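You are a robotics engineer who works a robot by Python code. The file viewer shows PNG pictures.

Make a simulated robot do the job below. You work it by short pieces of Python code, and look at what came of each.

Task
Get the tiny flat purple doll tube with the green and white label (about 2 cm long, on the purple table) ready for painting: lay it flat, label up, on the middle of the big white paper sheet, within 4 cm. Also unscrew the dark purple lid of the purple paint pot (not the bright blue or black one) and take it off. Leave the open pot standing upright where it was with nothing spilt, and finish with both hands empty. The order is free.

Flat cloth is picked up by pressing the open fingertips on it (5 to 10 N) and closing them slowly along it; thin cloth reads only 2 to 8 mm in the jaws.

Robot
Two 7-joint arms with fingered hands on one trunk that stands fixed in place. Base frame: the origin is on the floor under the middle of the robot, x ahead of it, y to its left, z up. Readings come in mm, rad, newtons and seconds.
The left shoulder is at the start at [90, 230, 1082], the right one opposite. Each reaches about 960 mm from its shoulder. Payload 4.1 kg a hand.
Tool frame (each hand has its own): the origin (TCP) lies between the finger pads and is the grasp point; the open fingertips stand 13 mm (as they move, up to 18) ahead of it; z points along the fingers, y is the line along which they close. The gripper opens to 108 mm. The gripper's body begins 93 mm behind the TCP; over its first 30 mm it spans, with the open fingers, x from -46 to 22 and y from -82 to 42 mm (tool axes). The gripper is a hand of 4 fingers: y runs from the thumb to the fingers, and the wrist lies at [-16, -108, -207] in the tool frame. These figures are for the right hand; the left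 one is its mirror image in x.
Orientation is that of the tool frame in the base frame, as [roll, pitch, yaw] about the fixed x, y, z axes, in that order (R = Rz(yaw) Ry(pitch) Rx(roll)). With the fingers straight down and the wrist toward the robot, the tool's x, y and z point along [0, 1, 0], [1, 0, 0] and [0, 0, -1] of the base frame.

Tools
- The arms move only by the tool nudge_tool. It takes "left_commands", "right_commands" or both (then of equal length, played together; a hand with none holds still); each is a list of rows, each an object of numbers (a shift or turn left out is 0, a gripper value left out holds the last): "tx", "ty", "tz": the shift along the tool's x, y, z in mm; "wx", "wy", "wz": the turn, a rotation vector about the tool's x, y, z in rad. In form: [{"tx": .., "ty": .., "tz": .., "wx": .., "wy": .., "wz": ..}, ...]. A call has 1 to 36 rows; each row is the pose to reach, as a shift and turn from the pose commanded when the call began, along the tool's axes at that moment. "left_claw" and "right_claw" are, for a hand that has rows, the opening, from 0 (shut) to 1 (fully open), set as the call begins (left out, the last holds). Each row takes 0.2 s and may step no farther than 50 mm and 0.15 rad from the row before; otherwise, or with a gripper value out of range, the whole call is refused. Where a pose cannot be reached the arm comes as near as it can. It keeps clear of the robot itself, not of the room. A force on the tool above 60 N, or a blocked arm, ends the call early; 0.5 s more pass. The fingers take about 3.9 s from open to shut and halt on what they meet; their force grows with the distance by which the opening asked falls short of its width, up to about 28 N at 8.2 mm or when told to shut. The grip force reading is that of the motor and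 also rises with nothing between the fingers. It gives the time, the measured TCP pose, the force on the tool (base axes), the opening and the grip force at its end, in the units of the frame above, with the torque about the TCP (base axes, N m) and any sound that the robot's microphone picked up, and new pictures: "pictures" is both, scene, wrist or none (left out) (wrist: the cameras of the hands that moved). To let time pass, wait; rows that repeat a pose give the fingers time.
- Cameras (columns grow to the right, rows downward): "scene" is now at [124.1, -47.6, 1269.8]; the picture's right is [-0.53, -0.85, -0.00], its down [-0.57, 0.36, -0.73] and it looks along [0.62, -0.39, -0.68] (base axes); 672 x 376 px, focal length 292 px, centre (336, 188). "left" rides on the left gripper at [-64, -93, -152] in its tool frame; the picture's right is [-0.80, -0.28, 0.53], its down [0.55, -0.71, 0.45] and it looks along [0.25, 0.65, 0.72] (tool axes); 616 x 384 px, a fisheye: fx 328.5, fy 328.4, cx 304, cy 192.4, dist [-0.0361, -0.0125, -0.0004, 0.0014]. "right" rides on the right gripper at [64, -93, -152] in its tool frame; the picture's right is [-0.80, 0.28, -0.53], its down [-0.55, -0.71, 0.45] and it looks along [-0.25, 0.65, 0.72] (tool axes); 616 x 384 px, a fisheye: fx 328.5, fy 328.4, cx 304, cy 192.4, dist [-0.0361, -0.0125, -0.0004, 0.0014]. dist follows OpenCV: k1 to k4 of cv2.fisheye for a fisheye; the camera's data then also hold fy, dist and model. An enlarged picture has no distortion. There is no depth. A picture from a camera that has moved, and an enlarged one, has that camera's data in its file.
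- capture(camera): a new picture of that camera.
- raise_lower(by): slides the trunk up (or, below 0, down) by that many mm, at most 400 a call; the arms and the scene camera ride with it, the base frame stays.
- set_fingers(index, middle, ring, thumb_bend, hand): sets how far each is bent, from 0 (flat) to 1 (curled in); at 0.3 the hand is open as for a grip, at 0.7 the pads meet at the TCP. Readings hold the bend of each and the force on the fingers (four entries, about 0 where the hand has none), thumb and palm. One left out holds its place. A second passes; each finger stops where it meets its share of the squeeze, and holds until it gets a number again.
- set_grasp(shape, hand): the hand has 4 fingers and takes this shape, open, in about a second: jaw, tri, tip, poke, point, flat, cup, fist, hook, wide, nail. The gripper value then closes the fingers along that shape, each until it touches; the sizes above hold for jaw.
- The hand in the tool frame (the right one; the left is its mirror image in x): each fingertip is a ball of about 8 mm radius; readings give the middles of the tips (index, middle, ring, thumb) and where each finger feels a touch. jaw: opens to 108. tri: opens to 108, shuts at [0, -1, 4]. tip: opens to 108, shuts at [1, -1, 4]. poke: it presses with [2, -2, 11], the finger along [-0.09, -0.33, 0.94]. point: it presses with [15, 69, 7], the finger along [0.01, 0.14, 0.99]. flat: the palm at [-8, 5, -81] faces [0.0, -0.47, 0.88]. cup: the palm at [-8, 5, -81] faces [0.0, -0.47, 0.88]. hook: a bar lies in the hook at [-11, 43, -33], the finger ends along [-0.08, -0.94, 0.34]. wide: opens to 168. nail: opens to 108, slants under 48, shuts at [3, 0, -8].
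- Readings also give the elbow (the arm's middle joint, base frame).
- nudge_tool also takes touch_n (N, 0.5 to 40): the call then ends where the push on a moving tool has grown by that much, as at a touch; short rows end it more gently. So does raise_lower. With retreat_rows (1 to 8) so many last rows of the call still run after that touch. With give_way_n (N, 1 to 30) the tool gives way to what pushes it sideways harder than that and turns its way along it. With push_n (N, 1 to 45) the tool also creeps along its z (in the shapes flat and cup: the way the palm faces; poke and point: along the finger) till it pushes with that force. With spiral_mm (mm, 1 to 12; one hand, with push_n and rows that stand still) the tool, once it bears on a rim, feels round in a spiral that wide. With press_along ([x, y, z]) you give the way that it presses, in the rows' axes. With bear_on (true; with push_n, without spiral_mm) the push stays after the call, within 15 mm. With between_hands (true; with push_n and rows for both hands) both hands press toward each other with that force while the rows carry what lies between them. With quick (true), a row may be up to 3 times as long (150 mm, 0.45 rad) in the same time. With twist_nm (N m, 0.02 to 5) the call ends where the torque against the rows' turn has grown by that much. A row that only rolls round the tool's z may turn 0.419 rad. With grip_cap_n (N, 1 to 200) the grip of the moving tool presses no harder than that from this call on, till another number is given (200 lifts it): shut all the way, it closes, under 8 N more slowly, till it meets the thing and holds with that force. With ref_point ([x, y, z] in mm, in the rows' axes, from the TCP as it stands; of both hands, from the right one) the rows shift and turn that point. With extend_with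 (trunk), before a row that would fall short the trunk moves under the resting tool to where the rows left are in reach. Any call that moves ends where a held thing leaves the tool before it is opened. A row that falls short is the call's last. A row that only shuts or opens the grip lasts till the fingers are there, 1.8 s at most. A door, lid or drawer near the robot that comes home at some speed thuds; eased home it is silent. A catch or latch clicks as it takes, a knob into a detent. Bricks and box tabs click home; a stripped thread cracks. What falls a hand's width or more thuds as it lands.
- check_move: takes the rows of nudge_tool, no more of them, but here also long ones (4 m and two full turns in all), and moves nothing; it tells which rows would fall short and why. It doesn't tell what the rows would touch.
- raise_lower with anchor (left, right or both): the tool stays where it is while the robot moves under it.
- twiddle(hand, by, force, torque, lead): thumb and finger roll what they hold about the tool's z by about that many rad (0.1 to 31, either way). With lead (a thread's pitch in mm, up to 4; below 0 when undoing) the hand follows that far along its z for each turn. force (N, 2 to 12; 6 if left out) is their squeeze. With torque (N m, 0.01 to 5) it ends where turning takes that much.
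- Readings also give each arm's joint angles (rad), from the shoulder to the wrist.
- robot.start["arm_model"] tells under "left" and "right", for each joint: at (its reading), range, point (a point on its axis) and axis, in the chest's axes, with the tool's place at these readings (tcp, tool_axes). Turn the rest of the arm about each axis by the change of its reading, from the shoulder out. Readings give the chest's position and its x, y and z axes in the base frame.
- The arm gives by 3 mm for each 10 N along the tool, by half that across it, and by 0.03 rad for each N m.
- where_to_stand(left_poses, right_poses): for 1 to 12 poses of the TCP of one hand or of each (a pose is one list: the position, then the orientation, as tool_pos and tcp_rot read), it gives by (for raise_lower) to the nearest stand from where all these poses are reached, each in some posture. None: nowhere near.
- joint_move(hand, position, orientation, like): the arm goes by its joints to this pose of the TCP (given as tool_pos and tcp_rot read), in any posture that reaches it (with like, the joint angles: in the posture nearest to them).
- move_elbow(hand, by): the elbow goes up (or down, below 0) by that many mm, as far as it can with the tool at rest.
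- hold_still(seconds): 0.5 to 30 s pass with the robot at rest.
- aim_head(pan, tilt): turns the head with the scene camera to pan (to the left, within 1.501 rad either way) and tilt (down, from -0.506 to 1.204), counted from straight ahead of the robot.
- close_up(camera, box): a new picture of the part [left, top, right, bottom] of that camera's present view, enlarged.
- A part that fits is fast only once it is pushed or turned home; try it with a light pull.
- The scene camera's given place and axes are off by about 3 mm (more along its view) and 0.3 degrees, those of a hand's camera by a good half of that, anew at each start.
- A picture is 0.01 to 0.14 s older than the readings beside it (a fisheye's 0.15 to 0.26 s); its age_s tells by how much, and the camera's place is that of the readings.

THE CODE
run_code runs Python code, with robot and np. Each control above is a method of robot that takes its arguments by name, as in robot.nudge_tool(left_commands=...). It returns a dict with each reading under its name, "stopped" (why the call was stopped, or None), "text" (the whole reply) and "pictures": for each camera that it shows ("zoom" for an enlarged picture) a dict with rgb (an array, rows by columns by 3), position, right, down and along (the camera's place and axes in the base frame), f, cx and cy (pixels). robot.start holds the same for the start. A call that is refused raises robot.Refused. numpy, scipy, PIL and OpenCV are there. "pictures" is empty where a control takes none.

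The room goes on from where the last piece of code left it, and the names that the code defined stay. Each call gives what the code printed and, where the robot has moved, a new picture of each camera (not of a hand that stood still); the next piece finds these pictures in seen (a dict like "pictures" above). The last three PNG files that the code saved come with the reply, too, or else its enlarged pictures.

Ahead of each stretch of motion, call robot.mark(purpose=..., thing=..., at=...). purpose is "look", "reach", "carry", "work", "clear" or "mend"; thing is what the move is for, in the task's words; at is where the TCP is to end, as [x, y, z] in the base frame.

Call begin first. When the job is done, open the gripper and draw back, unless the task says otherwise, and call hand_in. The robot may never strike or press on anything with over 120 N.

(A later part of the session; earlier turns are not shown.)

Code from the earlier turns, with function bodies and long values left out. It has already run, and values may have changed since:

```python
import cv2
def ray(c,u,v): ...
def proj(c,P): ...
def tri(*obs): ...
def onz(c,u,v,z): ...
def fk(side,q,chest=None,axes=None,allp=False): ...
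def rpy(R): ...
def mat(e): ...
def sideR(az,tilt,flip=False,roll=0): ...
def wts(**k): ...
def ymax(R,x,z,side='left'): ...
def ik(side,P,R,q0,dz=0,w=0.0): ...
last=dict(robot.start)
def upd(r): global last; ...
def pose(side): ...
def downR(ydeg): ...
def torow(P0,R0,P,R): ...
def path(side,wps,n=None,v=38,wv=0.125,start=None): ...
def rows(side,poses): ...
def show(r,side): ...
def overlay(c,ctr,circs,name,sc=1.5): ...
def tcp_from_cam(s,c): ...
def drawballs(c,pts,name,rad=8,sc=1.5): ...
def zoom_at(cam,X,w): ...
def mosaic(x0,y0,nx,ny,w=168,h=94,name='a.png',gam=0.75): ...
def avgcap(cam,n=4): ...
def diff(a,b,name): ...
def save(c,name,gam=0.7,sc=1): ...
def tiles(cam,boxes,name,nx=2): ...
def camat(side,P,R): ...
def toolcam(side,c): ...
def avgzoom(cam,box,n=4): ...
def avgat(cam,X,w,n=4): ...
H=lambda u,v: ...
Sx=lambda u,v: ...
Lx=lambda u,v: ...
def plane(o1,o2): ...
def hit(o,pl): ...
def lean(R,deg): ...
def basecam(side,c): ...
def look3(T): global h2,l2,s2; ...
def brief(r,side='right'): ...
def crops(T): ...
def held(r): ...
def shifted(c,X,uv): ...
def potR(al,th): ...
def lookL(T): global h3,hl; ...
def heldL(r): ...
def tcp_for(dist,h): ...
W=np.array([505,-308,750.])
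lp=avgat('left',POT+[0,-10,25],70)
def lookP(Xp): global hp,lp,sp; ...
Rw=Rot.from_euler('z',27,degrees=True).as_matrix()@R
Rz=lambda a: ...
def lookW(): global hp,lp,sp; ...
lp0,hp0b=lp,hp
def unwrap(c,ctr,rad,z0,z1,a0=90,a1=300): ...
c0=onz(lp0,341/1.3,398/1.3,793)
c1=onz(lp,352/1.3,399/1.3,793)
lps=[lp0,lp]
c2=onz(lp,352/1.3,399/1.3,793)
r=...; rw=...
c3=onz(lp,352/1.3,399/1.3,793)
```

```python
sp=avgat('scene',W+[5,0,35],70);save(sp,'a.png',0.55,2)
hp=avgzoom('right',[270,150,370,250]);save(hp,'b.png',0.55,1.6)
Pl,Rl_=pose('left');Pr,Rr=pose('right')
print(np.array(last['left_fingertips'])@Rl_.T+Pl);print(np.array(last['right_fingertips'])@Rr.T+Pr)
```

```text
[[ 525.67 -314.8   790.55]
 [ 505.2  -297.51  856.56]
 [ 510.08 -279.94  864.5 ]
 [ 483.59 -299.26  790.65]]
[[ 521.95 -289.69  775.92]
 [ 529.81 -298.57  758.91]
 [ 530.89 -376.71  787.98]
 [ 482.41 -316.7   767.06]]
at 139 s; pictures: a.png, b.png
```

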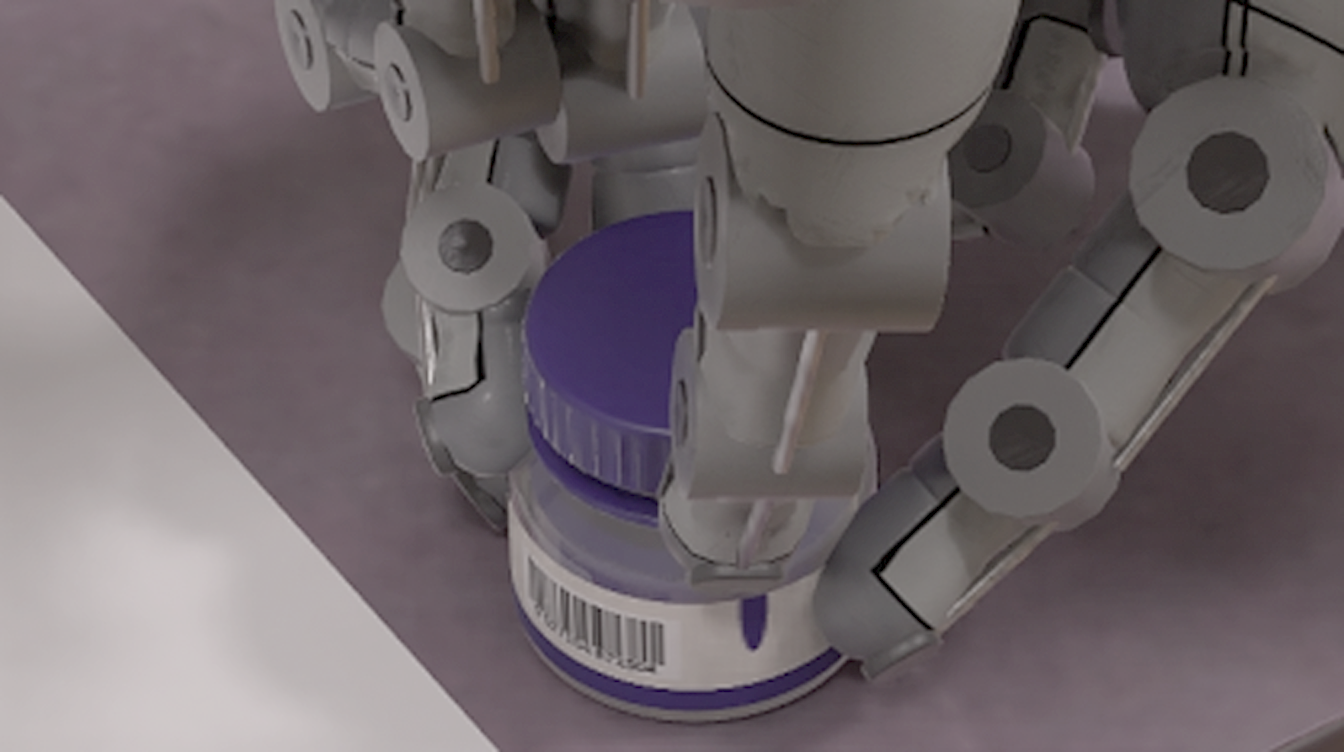

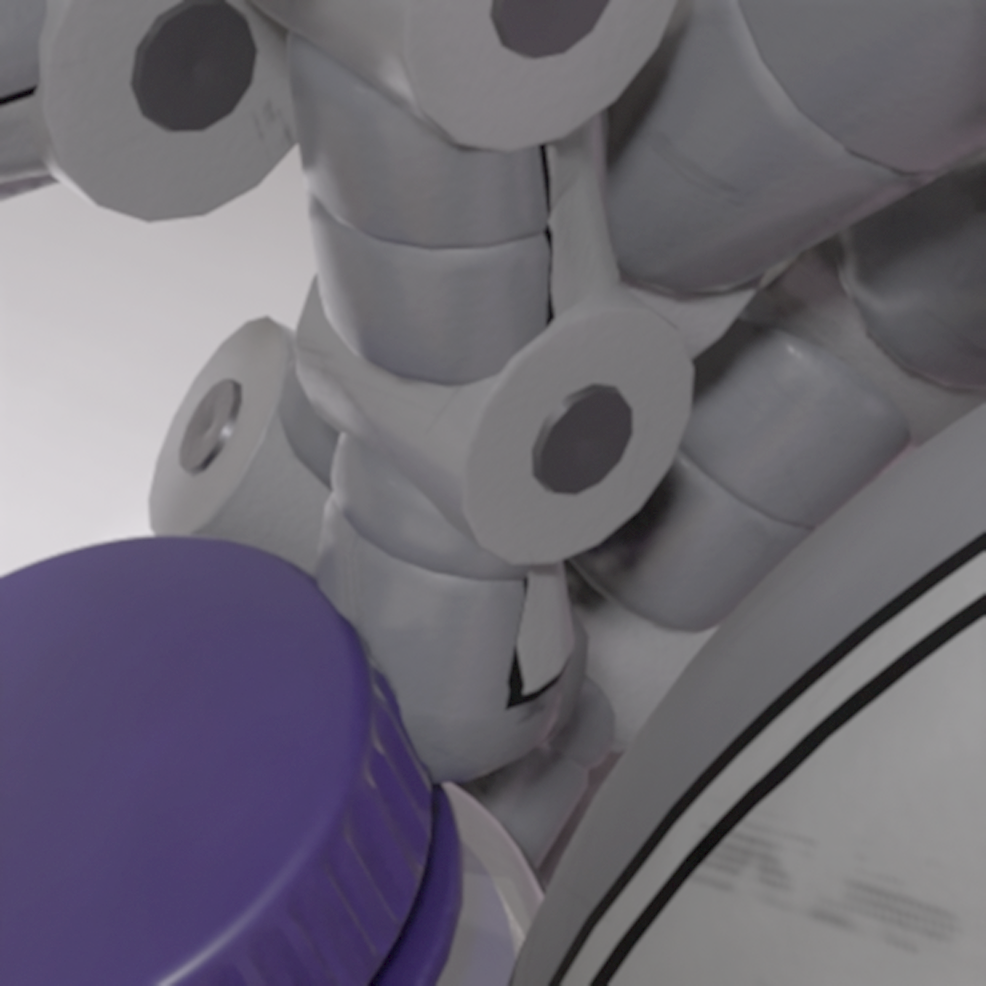

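```python
for i in range(2):
    rw=[{'wz':-w} for w in (0.02,0.05,0.07)]
    r=upd(robot.nudge_tool(left_commands=rw,ref_point=[-0.5,0,0],twist_nm=0.35));brief(r,'left');brief(r,'right')
    print(r['left_torque'],r['right_torque'],r['left_contact_force'],r['right_contact_force'],r['left_tcp_rot'])
    if r['stopped'] or abs(r['left_torque'][2])<0.6 or np.linalg.norm(r['left_contact_force'])>8: break
lookW();lps.append(lp)
sp=avgat('scene',W+[5,0,35],70);save(sp,'a.png',0.55,2)
```

```text
t 140.1 None  {'tool_pos': [505.1, -306.5, 792.4], 'width': 27.7, 'gripper_force': 27.2, 'finger forces': [32.5, 0.0, 0.0, 0.0, 27.5, 0.0], 'touch': [[-1.4, 18.6, 3.6], None, None, [-0.5, -19.0, 3.0]]} [[-2.2, 22.5, 4.4], [0.7, -22.8, 3.1]]
t 140.1 None  {'tool_pos': [505.7, -306.2, 770.6], 'width': 28.7, 'gripper_force': 27.7, 'finger forces': [12.7, 15.6, 0.1, 0.1, 30.1, 0.0], 'touch': [[8.2, 18.8, 4.4], [-9.1, 19.1, 6.1], None, [-2.4, -20.5, 3.1]]} [[11.4, 21.2, 4.4], [-1.6, -25.7, 3.1]]
[0.01, -0.14, -0.86] [-0.04, 0.04, 0.84] [1.7, -4.2, 0.3] [-2.9, 3.3, 2.5] [3.133, 0.0, 1.331]
t 141.2 None  {'tool_pos': [504.7, -306.9, 793.9], 'width': 27.0, 'gripper_force': 28.2, 'finger forces': [31.1, 0.0, 0.1, 0.1, 27.1, 0.1], 'touch': [[-1.5, 19.7, 4.5], None, None, [2.0, -17.1, 1.9]]} [[-0.7, 23.2, 5.2], [0.9, -21.3, 1.8]]
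t 141.2 None  {'tool_pos': [506.5, -307.6, 768.4], 'width': 28.8, 'gripper_force': 28.0, 'finger forces': [13.5, 16.2, 0.0, 0.0, 29.5, 0.0], 'touch': [[7.5, 18.2, 3.6], [-7.3, 19.1, 5.1], None, [-2.4, -21.4, 3.1]]} [[10.9, 20.7, 3.6], [-1.9, -27.0, 3.7]]
[0.01, -0.18, -0.51] [-0.16, 0.14, 0.56] [0.4, -5.8, -1.3] [-0.2, 6.7, 3.0] [3.134, -0.001, 1.401]
at 141 s; pictures: scene, left, b.png, c.png, a.png
```

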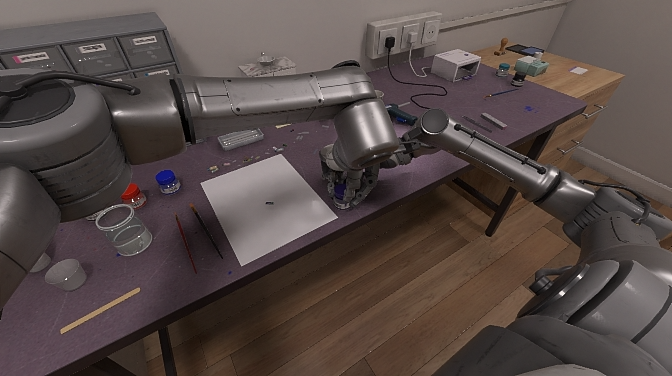

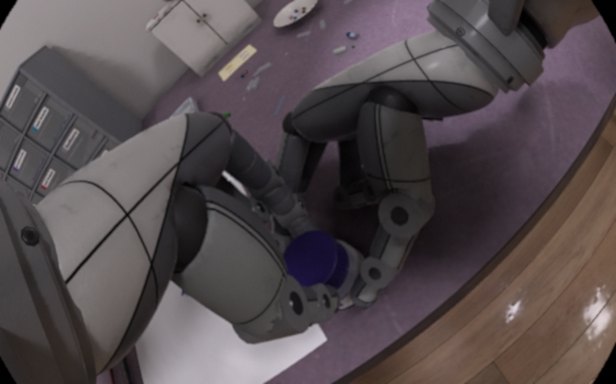

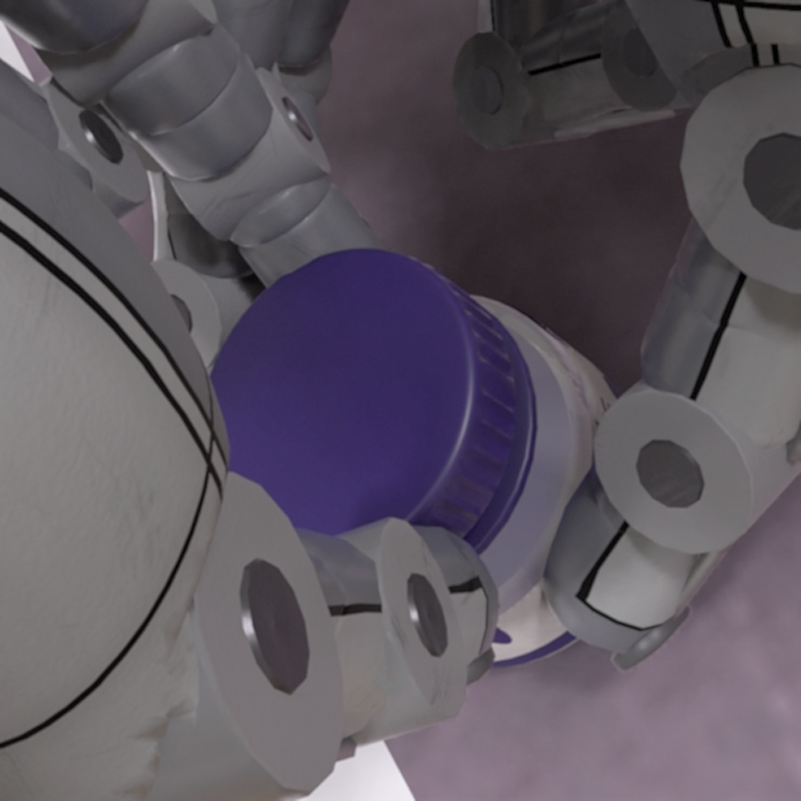

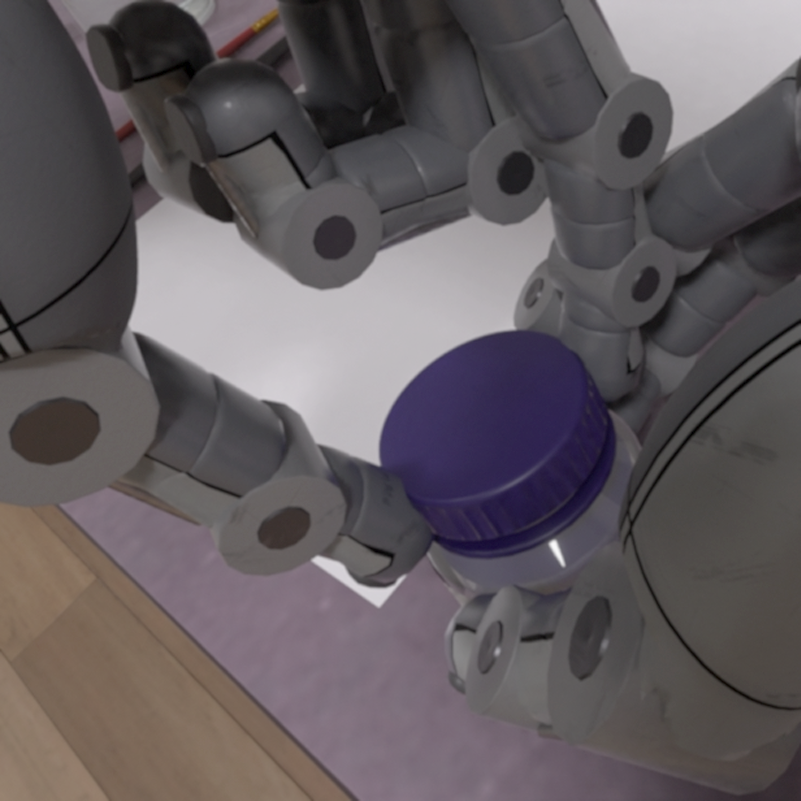

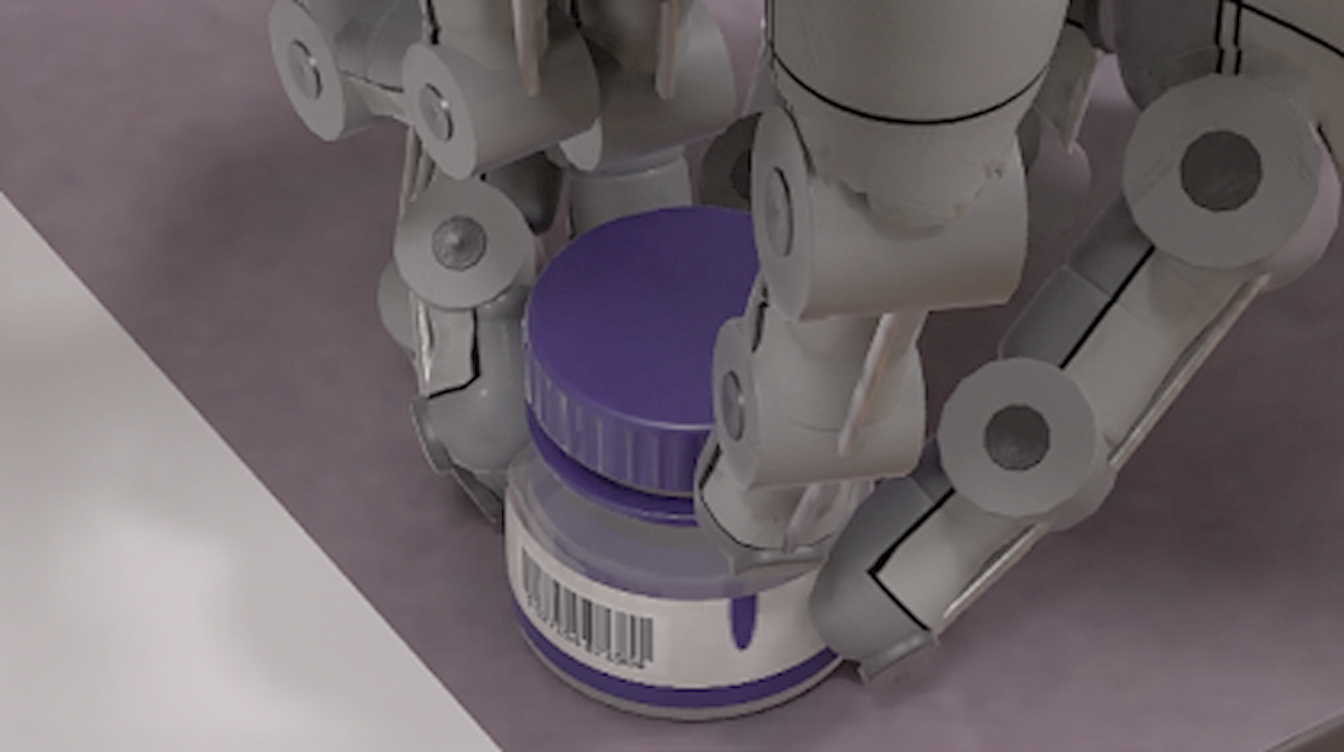

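```python
r=upd(robot.hold_still(seconds=0.8));brief(r,'left');brief(r,'right')
print(r['left_torque'],r['right_torque'])
sp=avgat('scene',W+[5,0,35],70);save(sp,'a.png',0.55,2)
```

```text
t 142.0 None  {'tool_pos': [504.6, -307.1, 794.1], 'mean force': [-0.57, -6.29, 0.26], 'width': 26.3, 'gripper_force': 28.1, 'finger forces': [30.7, 0.1, 0.0, 0.0, 27.2, 0.1], 'touch': [[0.4, 19.1, 4.1], None, None, [1.2, -16.6, 1.9]]} [[0.3, 23.3, 4.8], [0.9, -21.3, 1.8]]
t 142.0 None  {'tool_pos': [506.9, -307.2, 768.6], 'mean force': [0.51, 6.31, 2.33], 'width': 29.0, 'gripper_force': 28.0, 'finger forces': [12.3, 16.8, 0.1, 0.0, 29.2, 0.1], 'touch': [[6.8, 18.5, 3.8], [-7.9, 19.5, 3.8], None, [-2.5, -22.1, 3.0]]} [[10.9, 20.7, 3.6], [-1.9, -27.0, 3.7]]
[0.0, -0.18, -0.24] [-0.14, 0.2, 0.22]
at 142 s; pictures: scene, a.png
```

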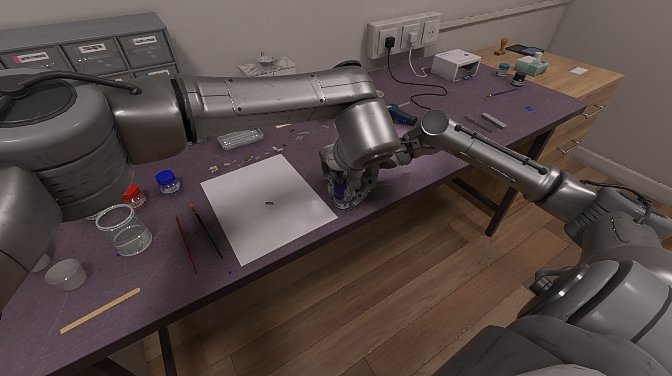

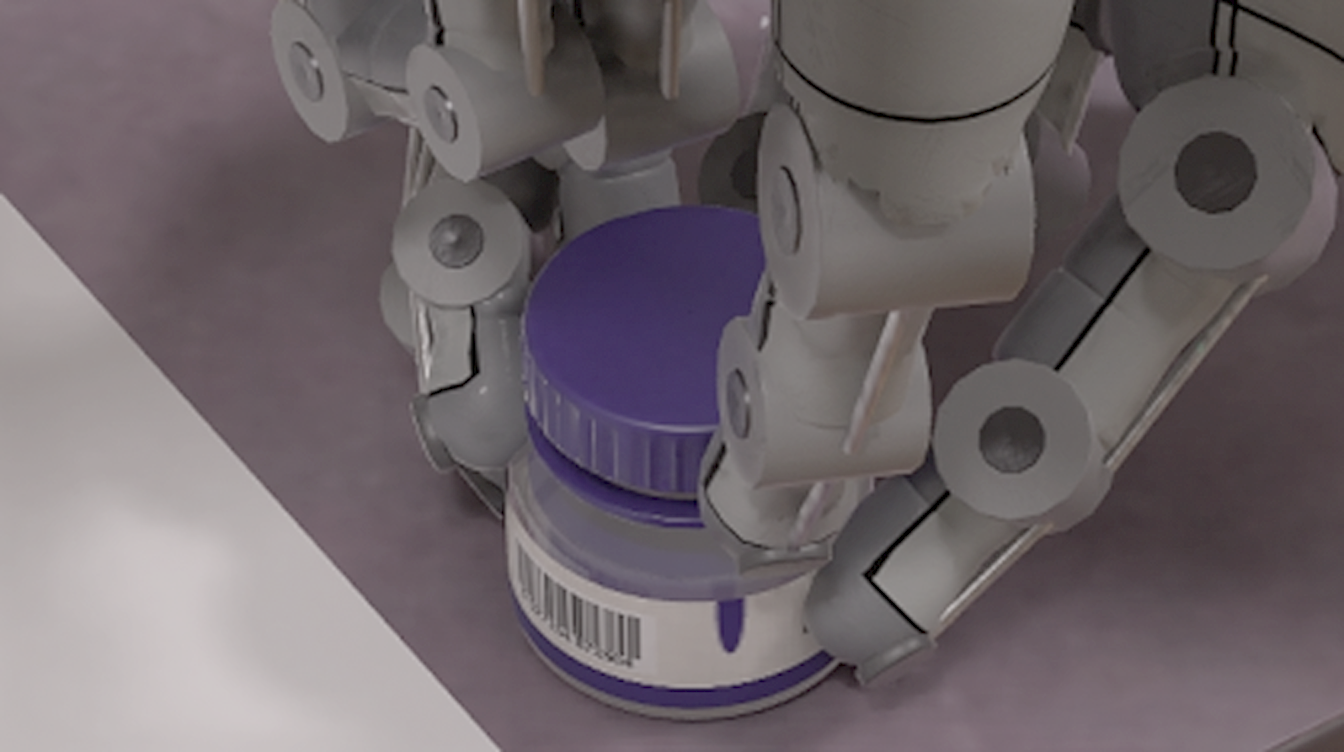

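```python
rw=[{'wz':w} for w in (0.03,0.07,0.11,0.15,0.22,0.36,0.53,0.69,0.81,0.87)]
r=upd(robot.nudge_tool(left_commands=rw,ref_point=[0.3,0,0],left_claw=45/108));brief(r,'left');brief(r,'right')
print(r['left_torque'],r['right_torque'],r['left_contact_force'],r['right_contact_force'],r['left_tcp_rot'])
lookW()
sp=avgat('scene',W+[5,0,35],70);save(sp,'a.png',0.55,2)
```

```text
t 145.8 None  {'tool_pos': [505.6, -305.1, 793.2], 'width': 47.6, 'gripper_force': 0.0, 'finger forces': [0.2, 0.1, 0.0, 0.0, 0.0, 0.0]} [[-0.3, 29.8, 3.8], [3.1, -30.7, 2.8]]
t 145.8 None  {'tool_pos': [509.2, -308.3, 770.8], 'width': 27.8, 'gripper_force': 27.9, 'finger forces': [12.9, 16.8, 0.1, 0.0, 27.1, 0.1], 'touch': [[6.2, 18.0, 5.1], [-11.2, 17.9, 4.8], None, [-1.7, -21.2, 2.9]]} [[8.8, 21.0, 4.0], [-1.9, -27.0, 3.7]]
[0.02, 0.03, -0.01] [0.06, -0.07, -0.02] [0.0, 0.5, -0.6] [0.8, 0.4, 4.9] [3.138, -0.007, 0.56]
at 146 s; pictures: scene, left, b.png, c.png, a.png
```

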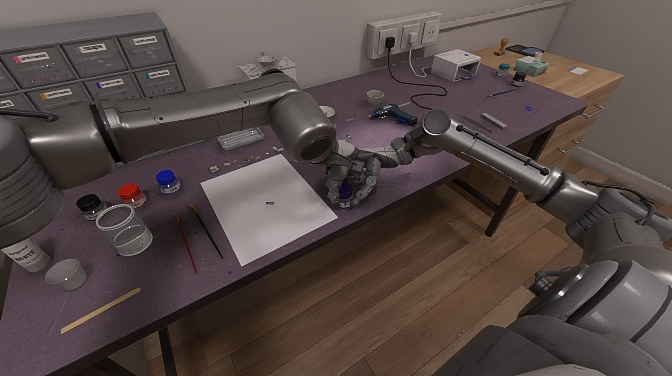

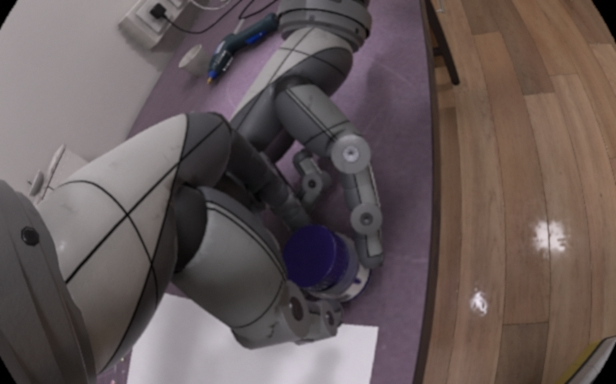

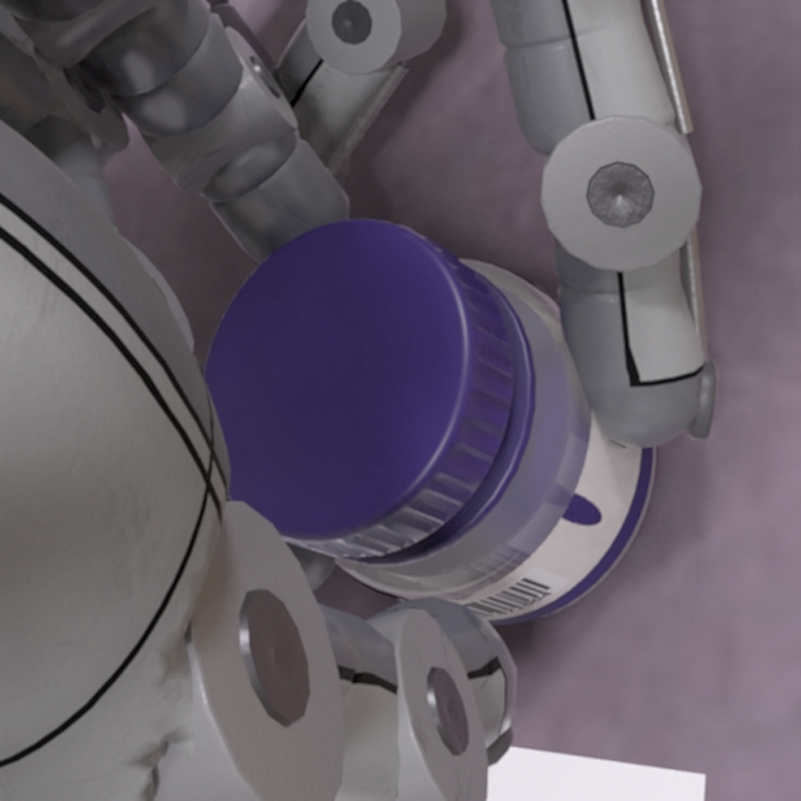

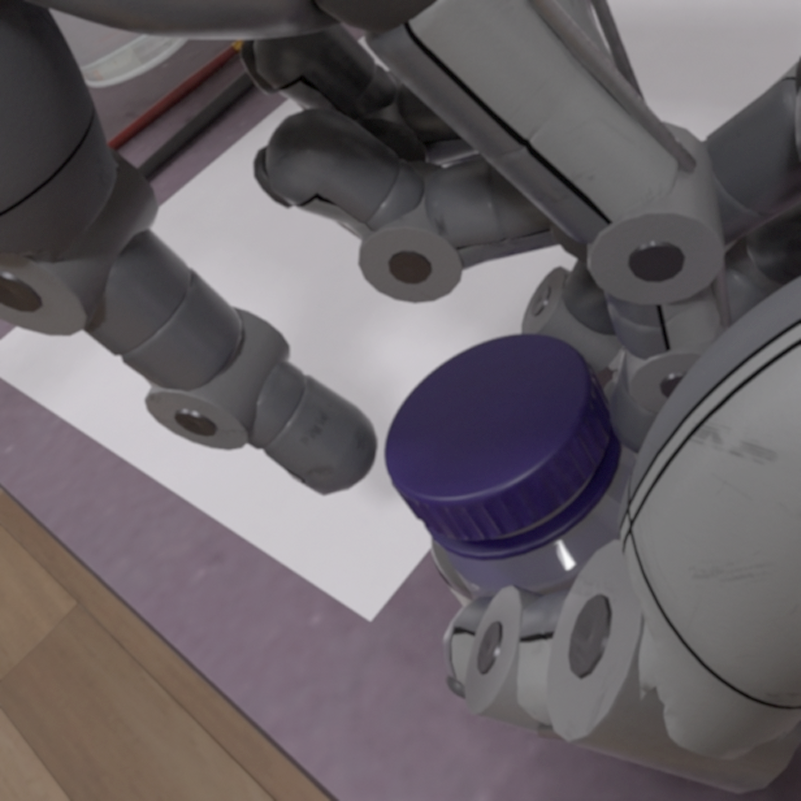

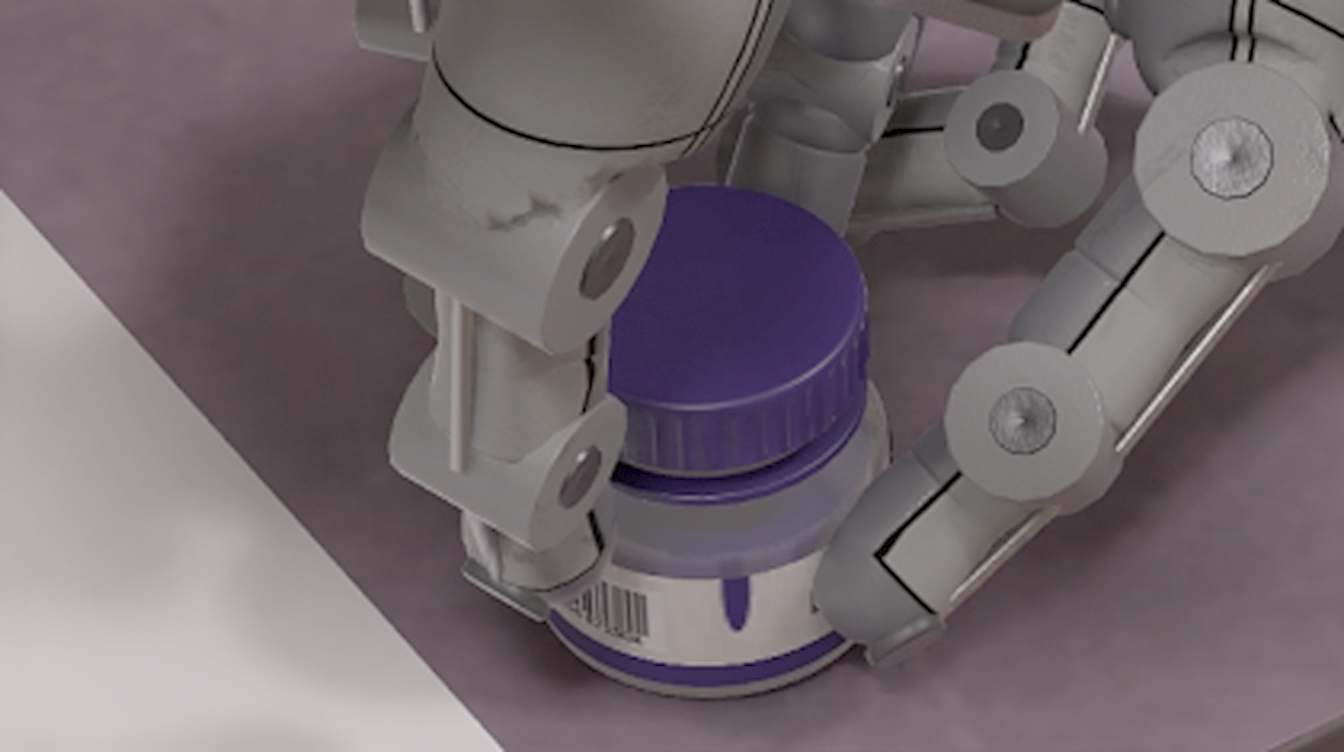

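```python
P,R=pose('left');lb=basecam('left',lp)
tw=np.array(last['left_fingertips'])[[3]]@R.T+P
hpc=shifted(basecam('right',hp),tw,np.array([(324,440)])/1.3)
t_=tri((lb,336/1.3,380/1.3),(hpc,487/1.3,419/1.3));print(t_,onz(lb,336/1.3,380/1.3,793.5))
LC=(t_[0]+onz(lb,336/1.3,380/1.3,793.5))/2
d=LC+[0,0,-4.5]-(P+R@np.array([0.8,-0.3,3.4]));print(d)
if np.linalg.norm(d)<6:
    r=upd(robot.nudge_tool(left_commands=rows('left',[(P+d*0.5,R),(P+d,R)])));brief(r,'left')
    r=upd(robot.twiddle(hand='left',by=-3.0,force=8,lead=-3));print(r['text'])
lookW()
sp=avgat('scene',W+[5,0,35],70);save(sp,'a.png',0.55,2)
```

```text
(array([ 507.93, -307.75,  793.07]), array([0.5, 0.5])) [ 508.24 -307.62  793.5 ]
[ 1.94 -3.26 -1.02]
t 146.7 None  {'tool_pos': [505.7, -308.3, 792.0], 'width': 47.4, 'gripper_force': 0.1, 'finger forces': [0.0, 0.0, 0.1, 0.1, 0.1, 0.0]} [[-0.3, 29.8, 3.8], [3.1, -30.7, 2.8]]
t: 150.4
left_tool_pos: [506.1, -308.3, 792.5]
left_tcp_rot: [3.138, -0.001, 1.083]
left_contact_force: [-1.5, -0.1, -0.2]
left_torque: [-0.01, 0.04, -0.01]
left_width: 31.7
left_gripper_force: 7.6
left_shape: tip
left_bend: [0.58, 1.0, 1.0, 0.58]
left_finger forces: [6.8, 0.1, 0.1, 0.1, 7.6, 0.1]
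left_fingertips: [[-0.3, 24.5, 3.6], [9.9, -1.9, -64.2], [26.8, -4.9, -71.6], [2.2, -23.4, 3.0]]
left_touch: [[0.0, 18.2, 3.8], -, -, [0.8, -17.7, 2.5]]
left_joint angles: [1.801, 0.033, -1.415, 1.288, -2.014, 1.168, -1.866]
left_elbow: [442.2, 79.2, 1080.9]
right_tool_pos: [509.0, -308.2, 770.4]
right_tcp_rot: [3.135, -0.959, 1.962]
right_contact_force: [1.2, 0.0, 3.8]
right_torque: [0.01, 0.01, 0.08]
right_width: 27.3
right_gripper_force: 28.1
right_shape: tri
right_bend: [0.6, 0.59, 1.0, 0.55]
right_finger forces: [14.6, 16.9, 0.1, 0.0, 26.7, 0.1]
right_fingertips: [[9.9, 20.6, 3.7], [-8.7, 24.6, 4.2], [-26.5, -5.1, -70.9], [-1.9, -27.0, 3.7]]
right_touch: [[6.0, 17.8, 5.2], [-8.8, 18.6, 4.2], -, [-2.8, -22.1, 2.9]]
right_joint angles: [0.127, 1.152, -0.052, 1.972, 2.025, -1.026, 0.244]
right_elbow: [136.7, -585.2, 859.8]
trunk travel left (down, up): [-519.0, 421.0]
chest position: [4.0, -3.2, 1012.2]
chest axes: [[1.0, 0.0, -0.0032], [0.0, 1.0, 0.0027], [0.0032, -0.0027, 1.0]]
head pan, tilt: [-0.562, 0.742]
fingers rolled: -0.524
strokes: 1
stopped: the arm has no room for the strokes
at 150 s; pictures: scene, left, b.png, c.png, a.png
```

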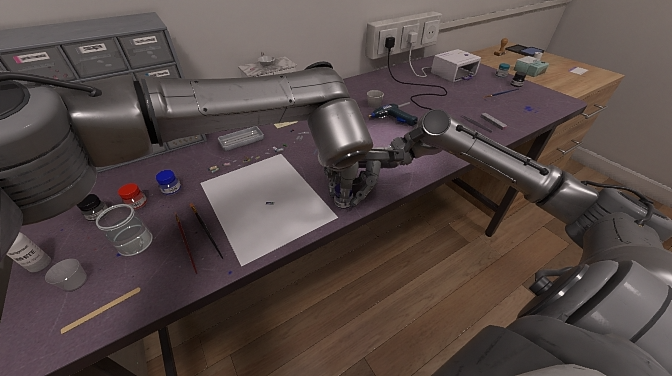

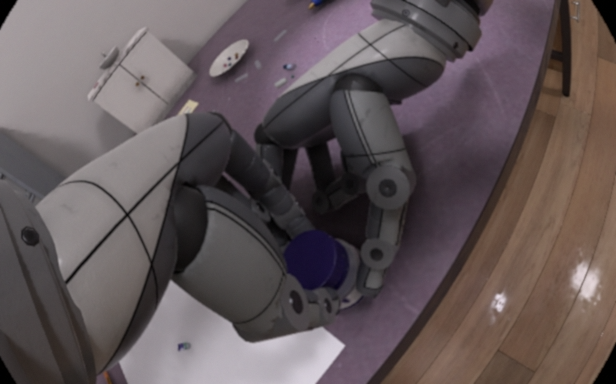

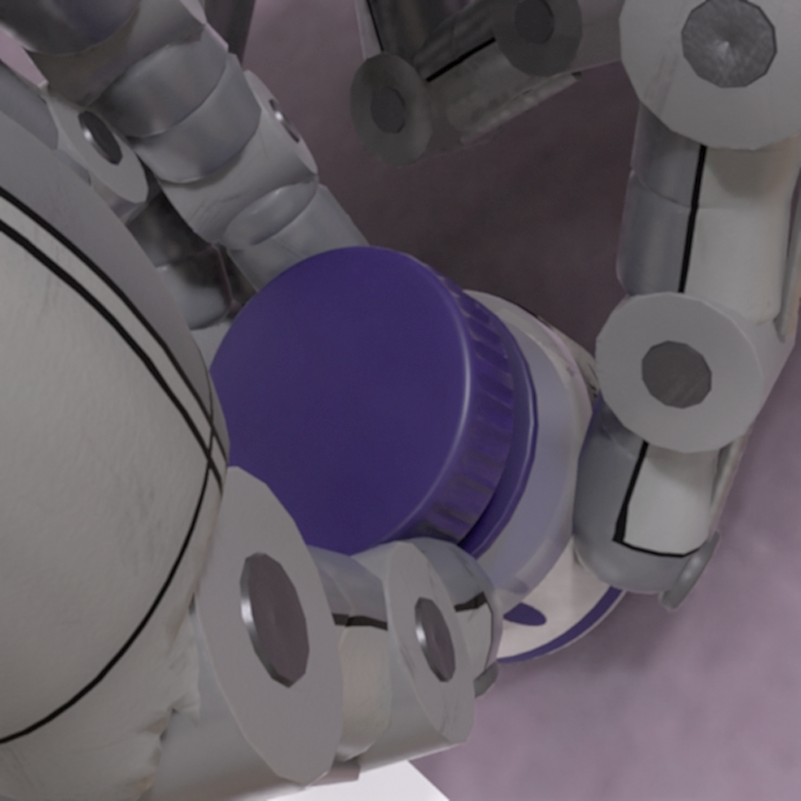

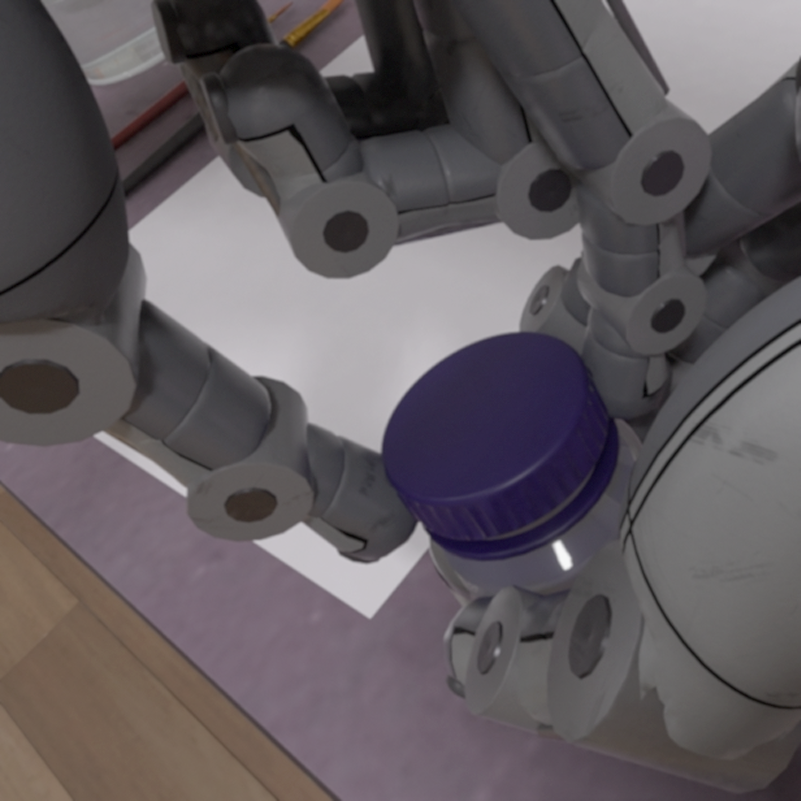

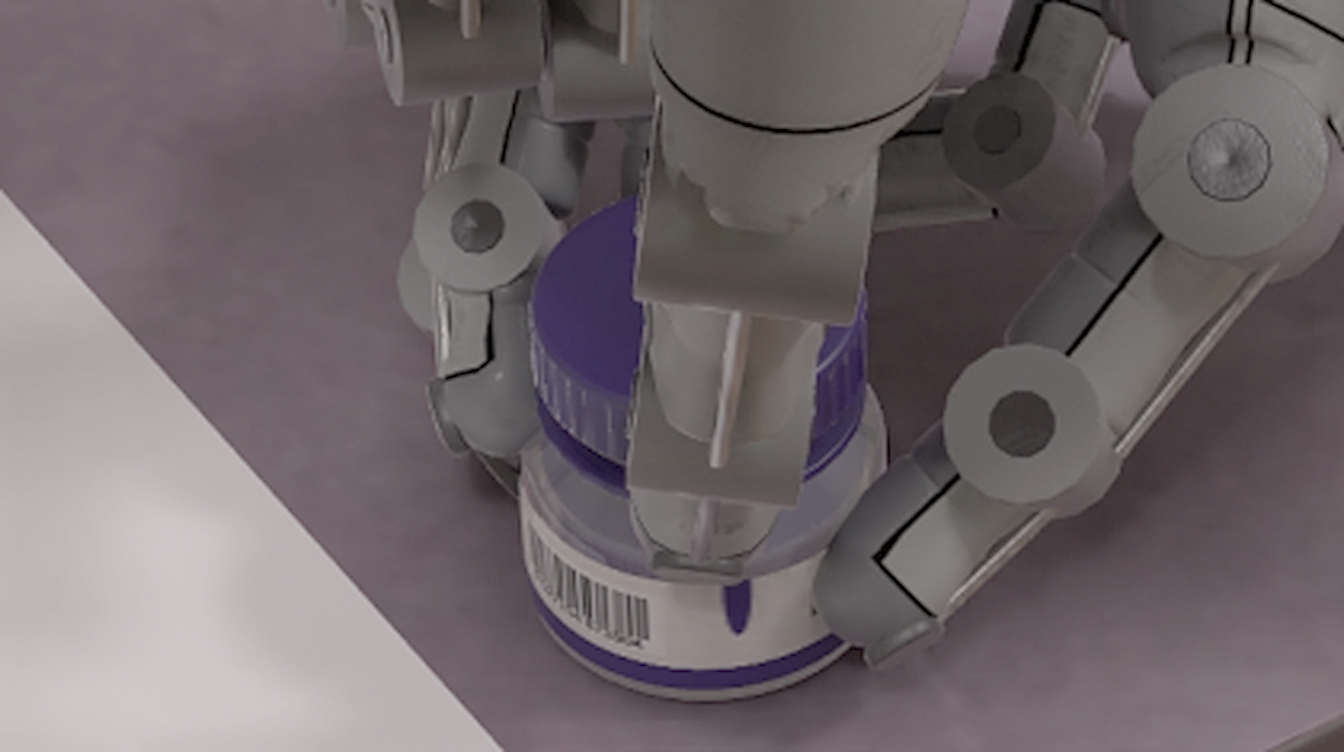

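```python
Pl,Rl_=pose('left');Pr,Rr=pose('right')
AX=Pl+Rl_@[0.8,0.3,0];AXr=Pr+Rr@[-2.5,-1.8,1.5];print(AX,AXr)
def about(P,R,C,deg,dz=0):
    M=Rz(deg);return (C+M@(P-C)+[0,0,dz],M@R)
for da,lo,hi in ((34,-36,44),(28,-36,38),(34,-36,52)):
    wl=[about(Pl,Rl_,AX,a) for a in (lo/2,lo,lo/2,0,hi/2,hi)]
    wr=[about(Pr,Rr,AXr,a) for a in (da/2,da,da,da,da,da)]
    print(da,lo,hi,[l for l in robot.check_move(left_commands=rows('left',wl),right_commands=rows('right',wr))['text'].split('\n') if 'fingertips' not in l])
```

```text
[ 506.74 -307.73  792.5 ] [ 507.42 -309.07  767.49]
34 -36 44 ["left hand would fall short: row 6 (row 6: the arm would meet the robot's body; short by 1.0 mm and 0.244 rad; no clear posture reaches the last pose from here; it does with the tool turned by [-0.07, 0.244, 0.0] rad about the base axes; with extend_with the robot looks for a place from which the rows are in reach)"]
28 -36 38 ["left hand would fall short: row 6 (row 6: the arm would meet the robot's body; short by 0.0 mm and 0.105 rad; no clear posture reaches the last pose from here; it does with the tool turned by [-0.052, 0.262, 0.0] rad about the base axes; with extend_with the robot looks for a place from which the rows are in reach)"]
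34 -36 52 ["left hand would fall short: row 6 (row 6: the arm would meet the robot's body; short by 0.0 mm and 0.401 rad; no clear posture reaches the last pose from here; it does with the tool turned by [-0.244, -0.105, 0.0] rad about the base axes; with extend_with the robot looks for a place from which the rows are in reach)"]
at 150 s; pictures: scene
```

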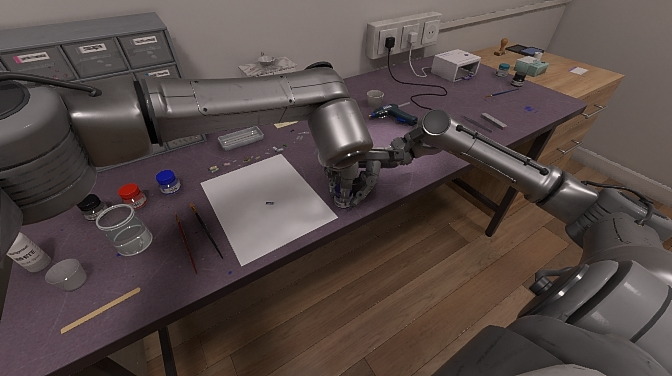

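```python
def ease(N):
    v=np.minimum(1,np.minimum(np.arange(1,N+1),np.arange(N,0,-1))/2.);return np.cumsum(v)/v.sum()
ST=np.radians(65)
ks=np.r_[0,ease(7)]
rl=[torow(Pl,Rl_,*about(Pl,Rl_,AX,-37*k)) for k in ks]
rr=[torow(Pr,Rr,*about(Pr,Rr,AXr,20*k)) for k in ks]
rl[0]={'tz':0};rr[0]={'tz':0}
c=robot.check_move(left_commands=rl+[torow(Pl,Rl_,*about(Pl,Rl_,AX,28))],right_commands=rr+rr[-1:])['text'];print(c.split('\n')[0])
def turn(lift=2.5):
    rw=[{'tz':0}]+[{'wz':-ST*k,'tz':-lift*k} for k in ease(9)]
    r=upd(robot.nudge_tool(left_commands=rw,ref_point=[0.8,0.3,0],left_claw=28/108,grip_cap_n=11,twist_nm=0.5))
    print('turn',r['t'],r['stopped'],r.get('heard'),r['left_tool_pos'],'F',r['left_contact_force'],r['right_contact_force'],'M',r['left_torque'],r['left_finger forces'],r.get('left_touch'))
    return r
def back(drop=2.0):
    rw=[{'tz':0}]+[{'wz':ST*k,'tz':drop*k} for k in ease(9)]
    r=upd(robot.nudge_tool(left_commands=rw,ref_point=[0.8,0.3,0],left_claw=44/108))
    print('back',r['t'],r['stopped'],r.get('heard'),r['left_tool_pos'],'F',r['left_contact_force'],r['right_contact_force'],r['left_finger forces'])
    return r
if 'every row' in c:
    r=upd(robot.nudge_tool(left_commands=rl,right_commands=rr,left_claw=44/108));brief(r,'left');brief(r,'right')
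    lookW()
    sp=avgat('scene',W+[5,0,35],70);save(sp,'a.png',0.55,2)
```

```text
every row is in reach
t 153.6 None  {'tool_pos': [507.3, -307.0, 793.2], 'width': 44.5, 'gripper_force': 0.0, 'finger forces': [0.0, 0.0, 0.0, 0.0, 0.0, 0.0]} [[-0.2, 29.6, 4.2], [3.5, -30.9, 2.4]]
t 153.6 None  {'tool_pos': [507.0, -309.1, 769.8], 'width': 27.4, 'gripper_force': 28.0, 'finger forces': [15.2, 17.1, 0.0, 0.0, 26.8, 0.1], 'touch': [[6.5, 18.6, 4.7], [-9.2, 18.9, 3.9], None, [-1.5, -21.8, 3.2]]} [[9.9, 20.6, 3.7], [-1.9, -27.0, 3.7]]
at 154 s; pictures: scene, right, left, b.png, c.png, a.png
```

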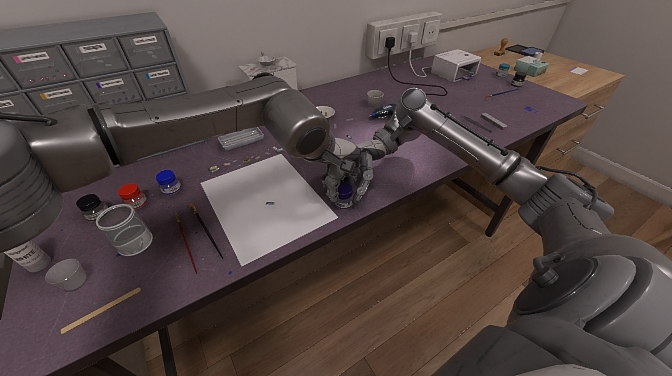

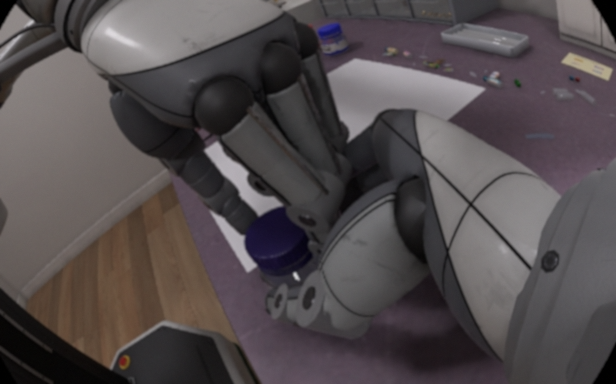

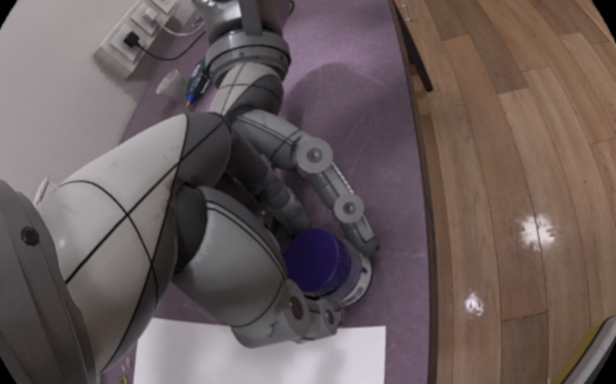

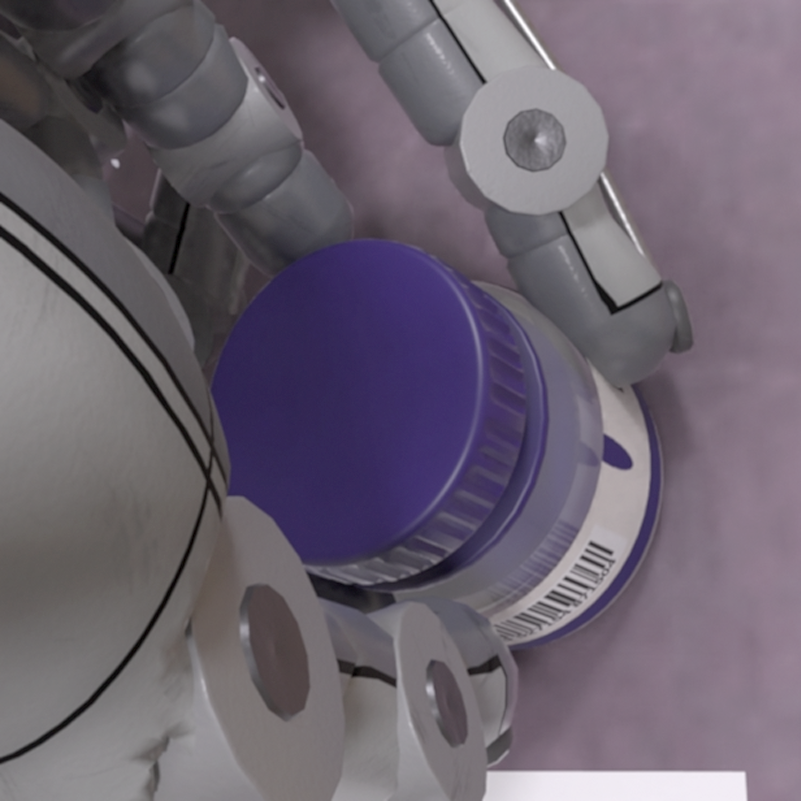

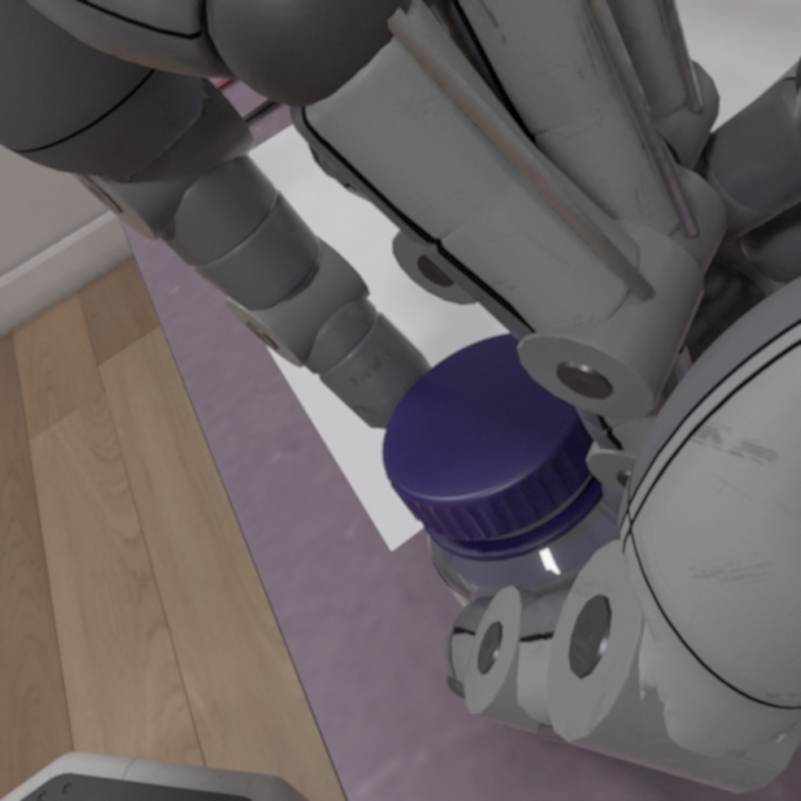

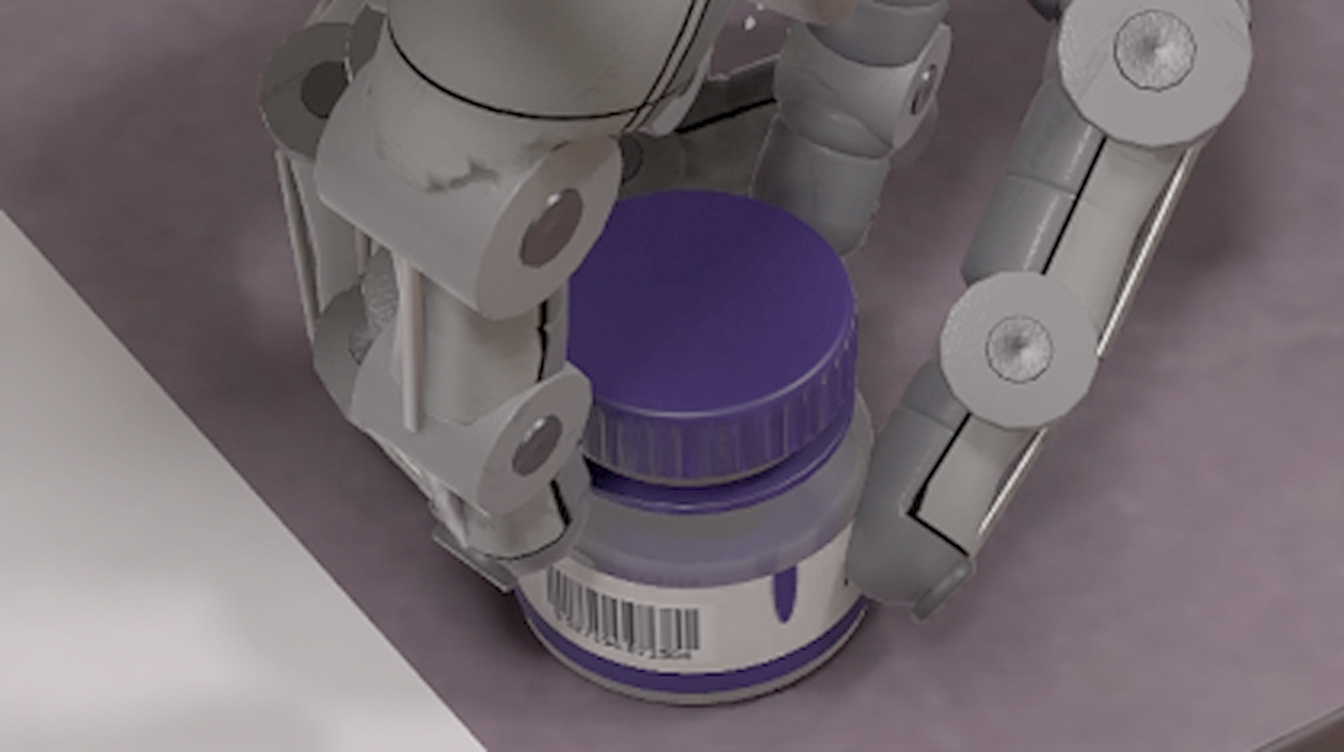

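```python
def lidpic(): return avgzoom('right',[225,185,335,295],2)
lids=[lidpic()]
r=turn();lids.append(lidpic())
def lookU():
    global sp,lp
    sp=avgat('scene',W+[5,0,35],70,2);save(sp,'a.png',0.55,1.5)
    save(np.hstack([x['rgb'] for x in lids[-2:]]),'b.png',0.55)
lookU()
```

```text
turn 157.2 None None [506.9, -308.9, 794.1] F [-2.0, -0.7, -0.1] [1.5, 0.0, 4.4] M [0.06, -0.02, -0.18] [11.0, 0.1, 0.0, 0.0, 10.1, 0.0] [[-0.2, 17.8, 4.0], None, None, [0.7, -19.1, 2.6]]
at 157 s; pictures: scene, left, a.png, b.png
```

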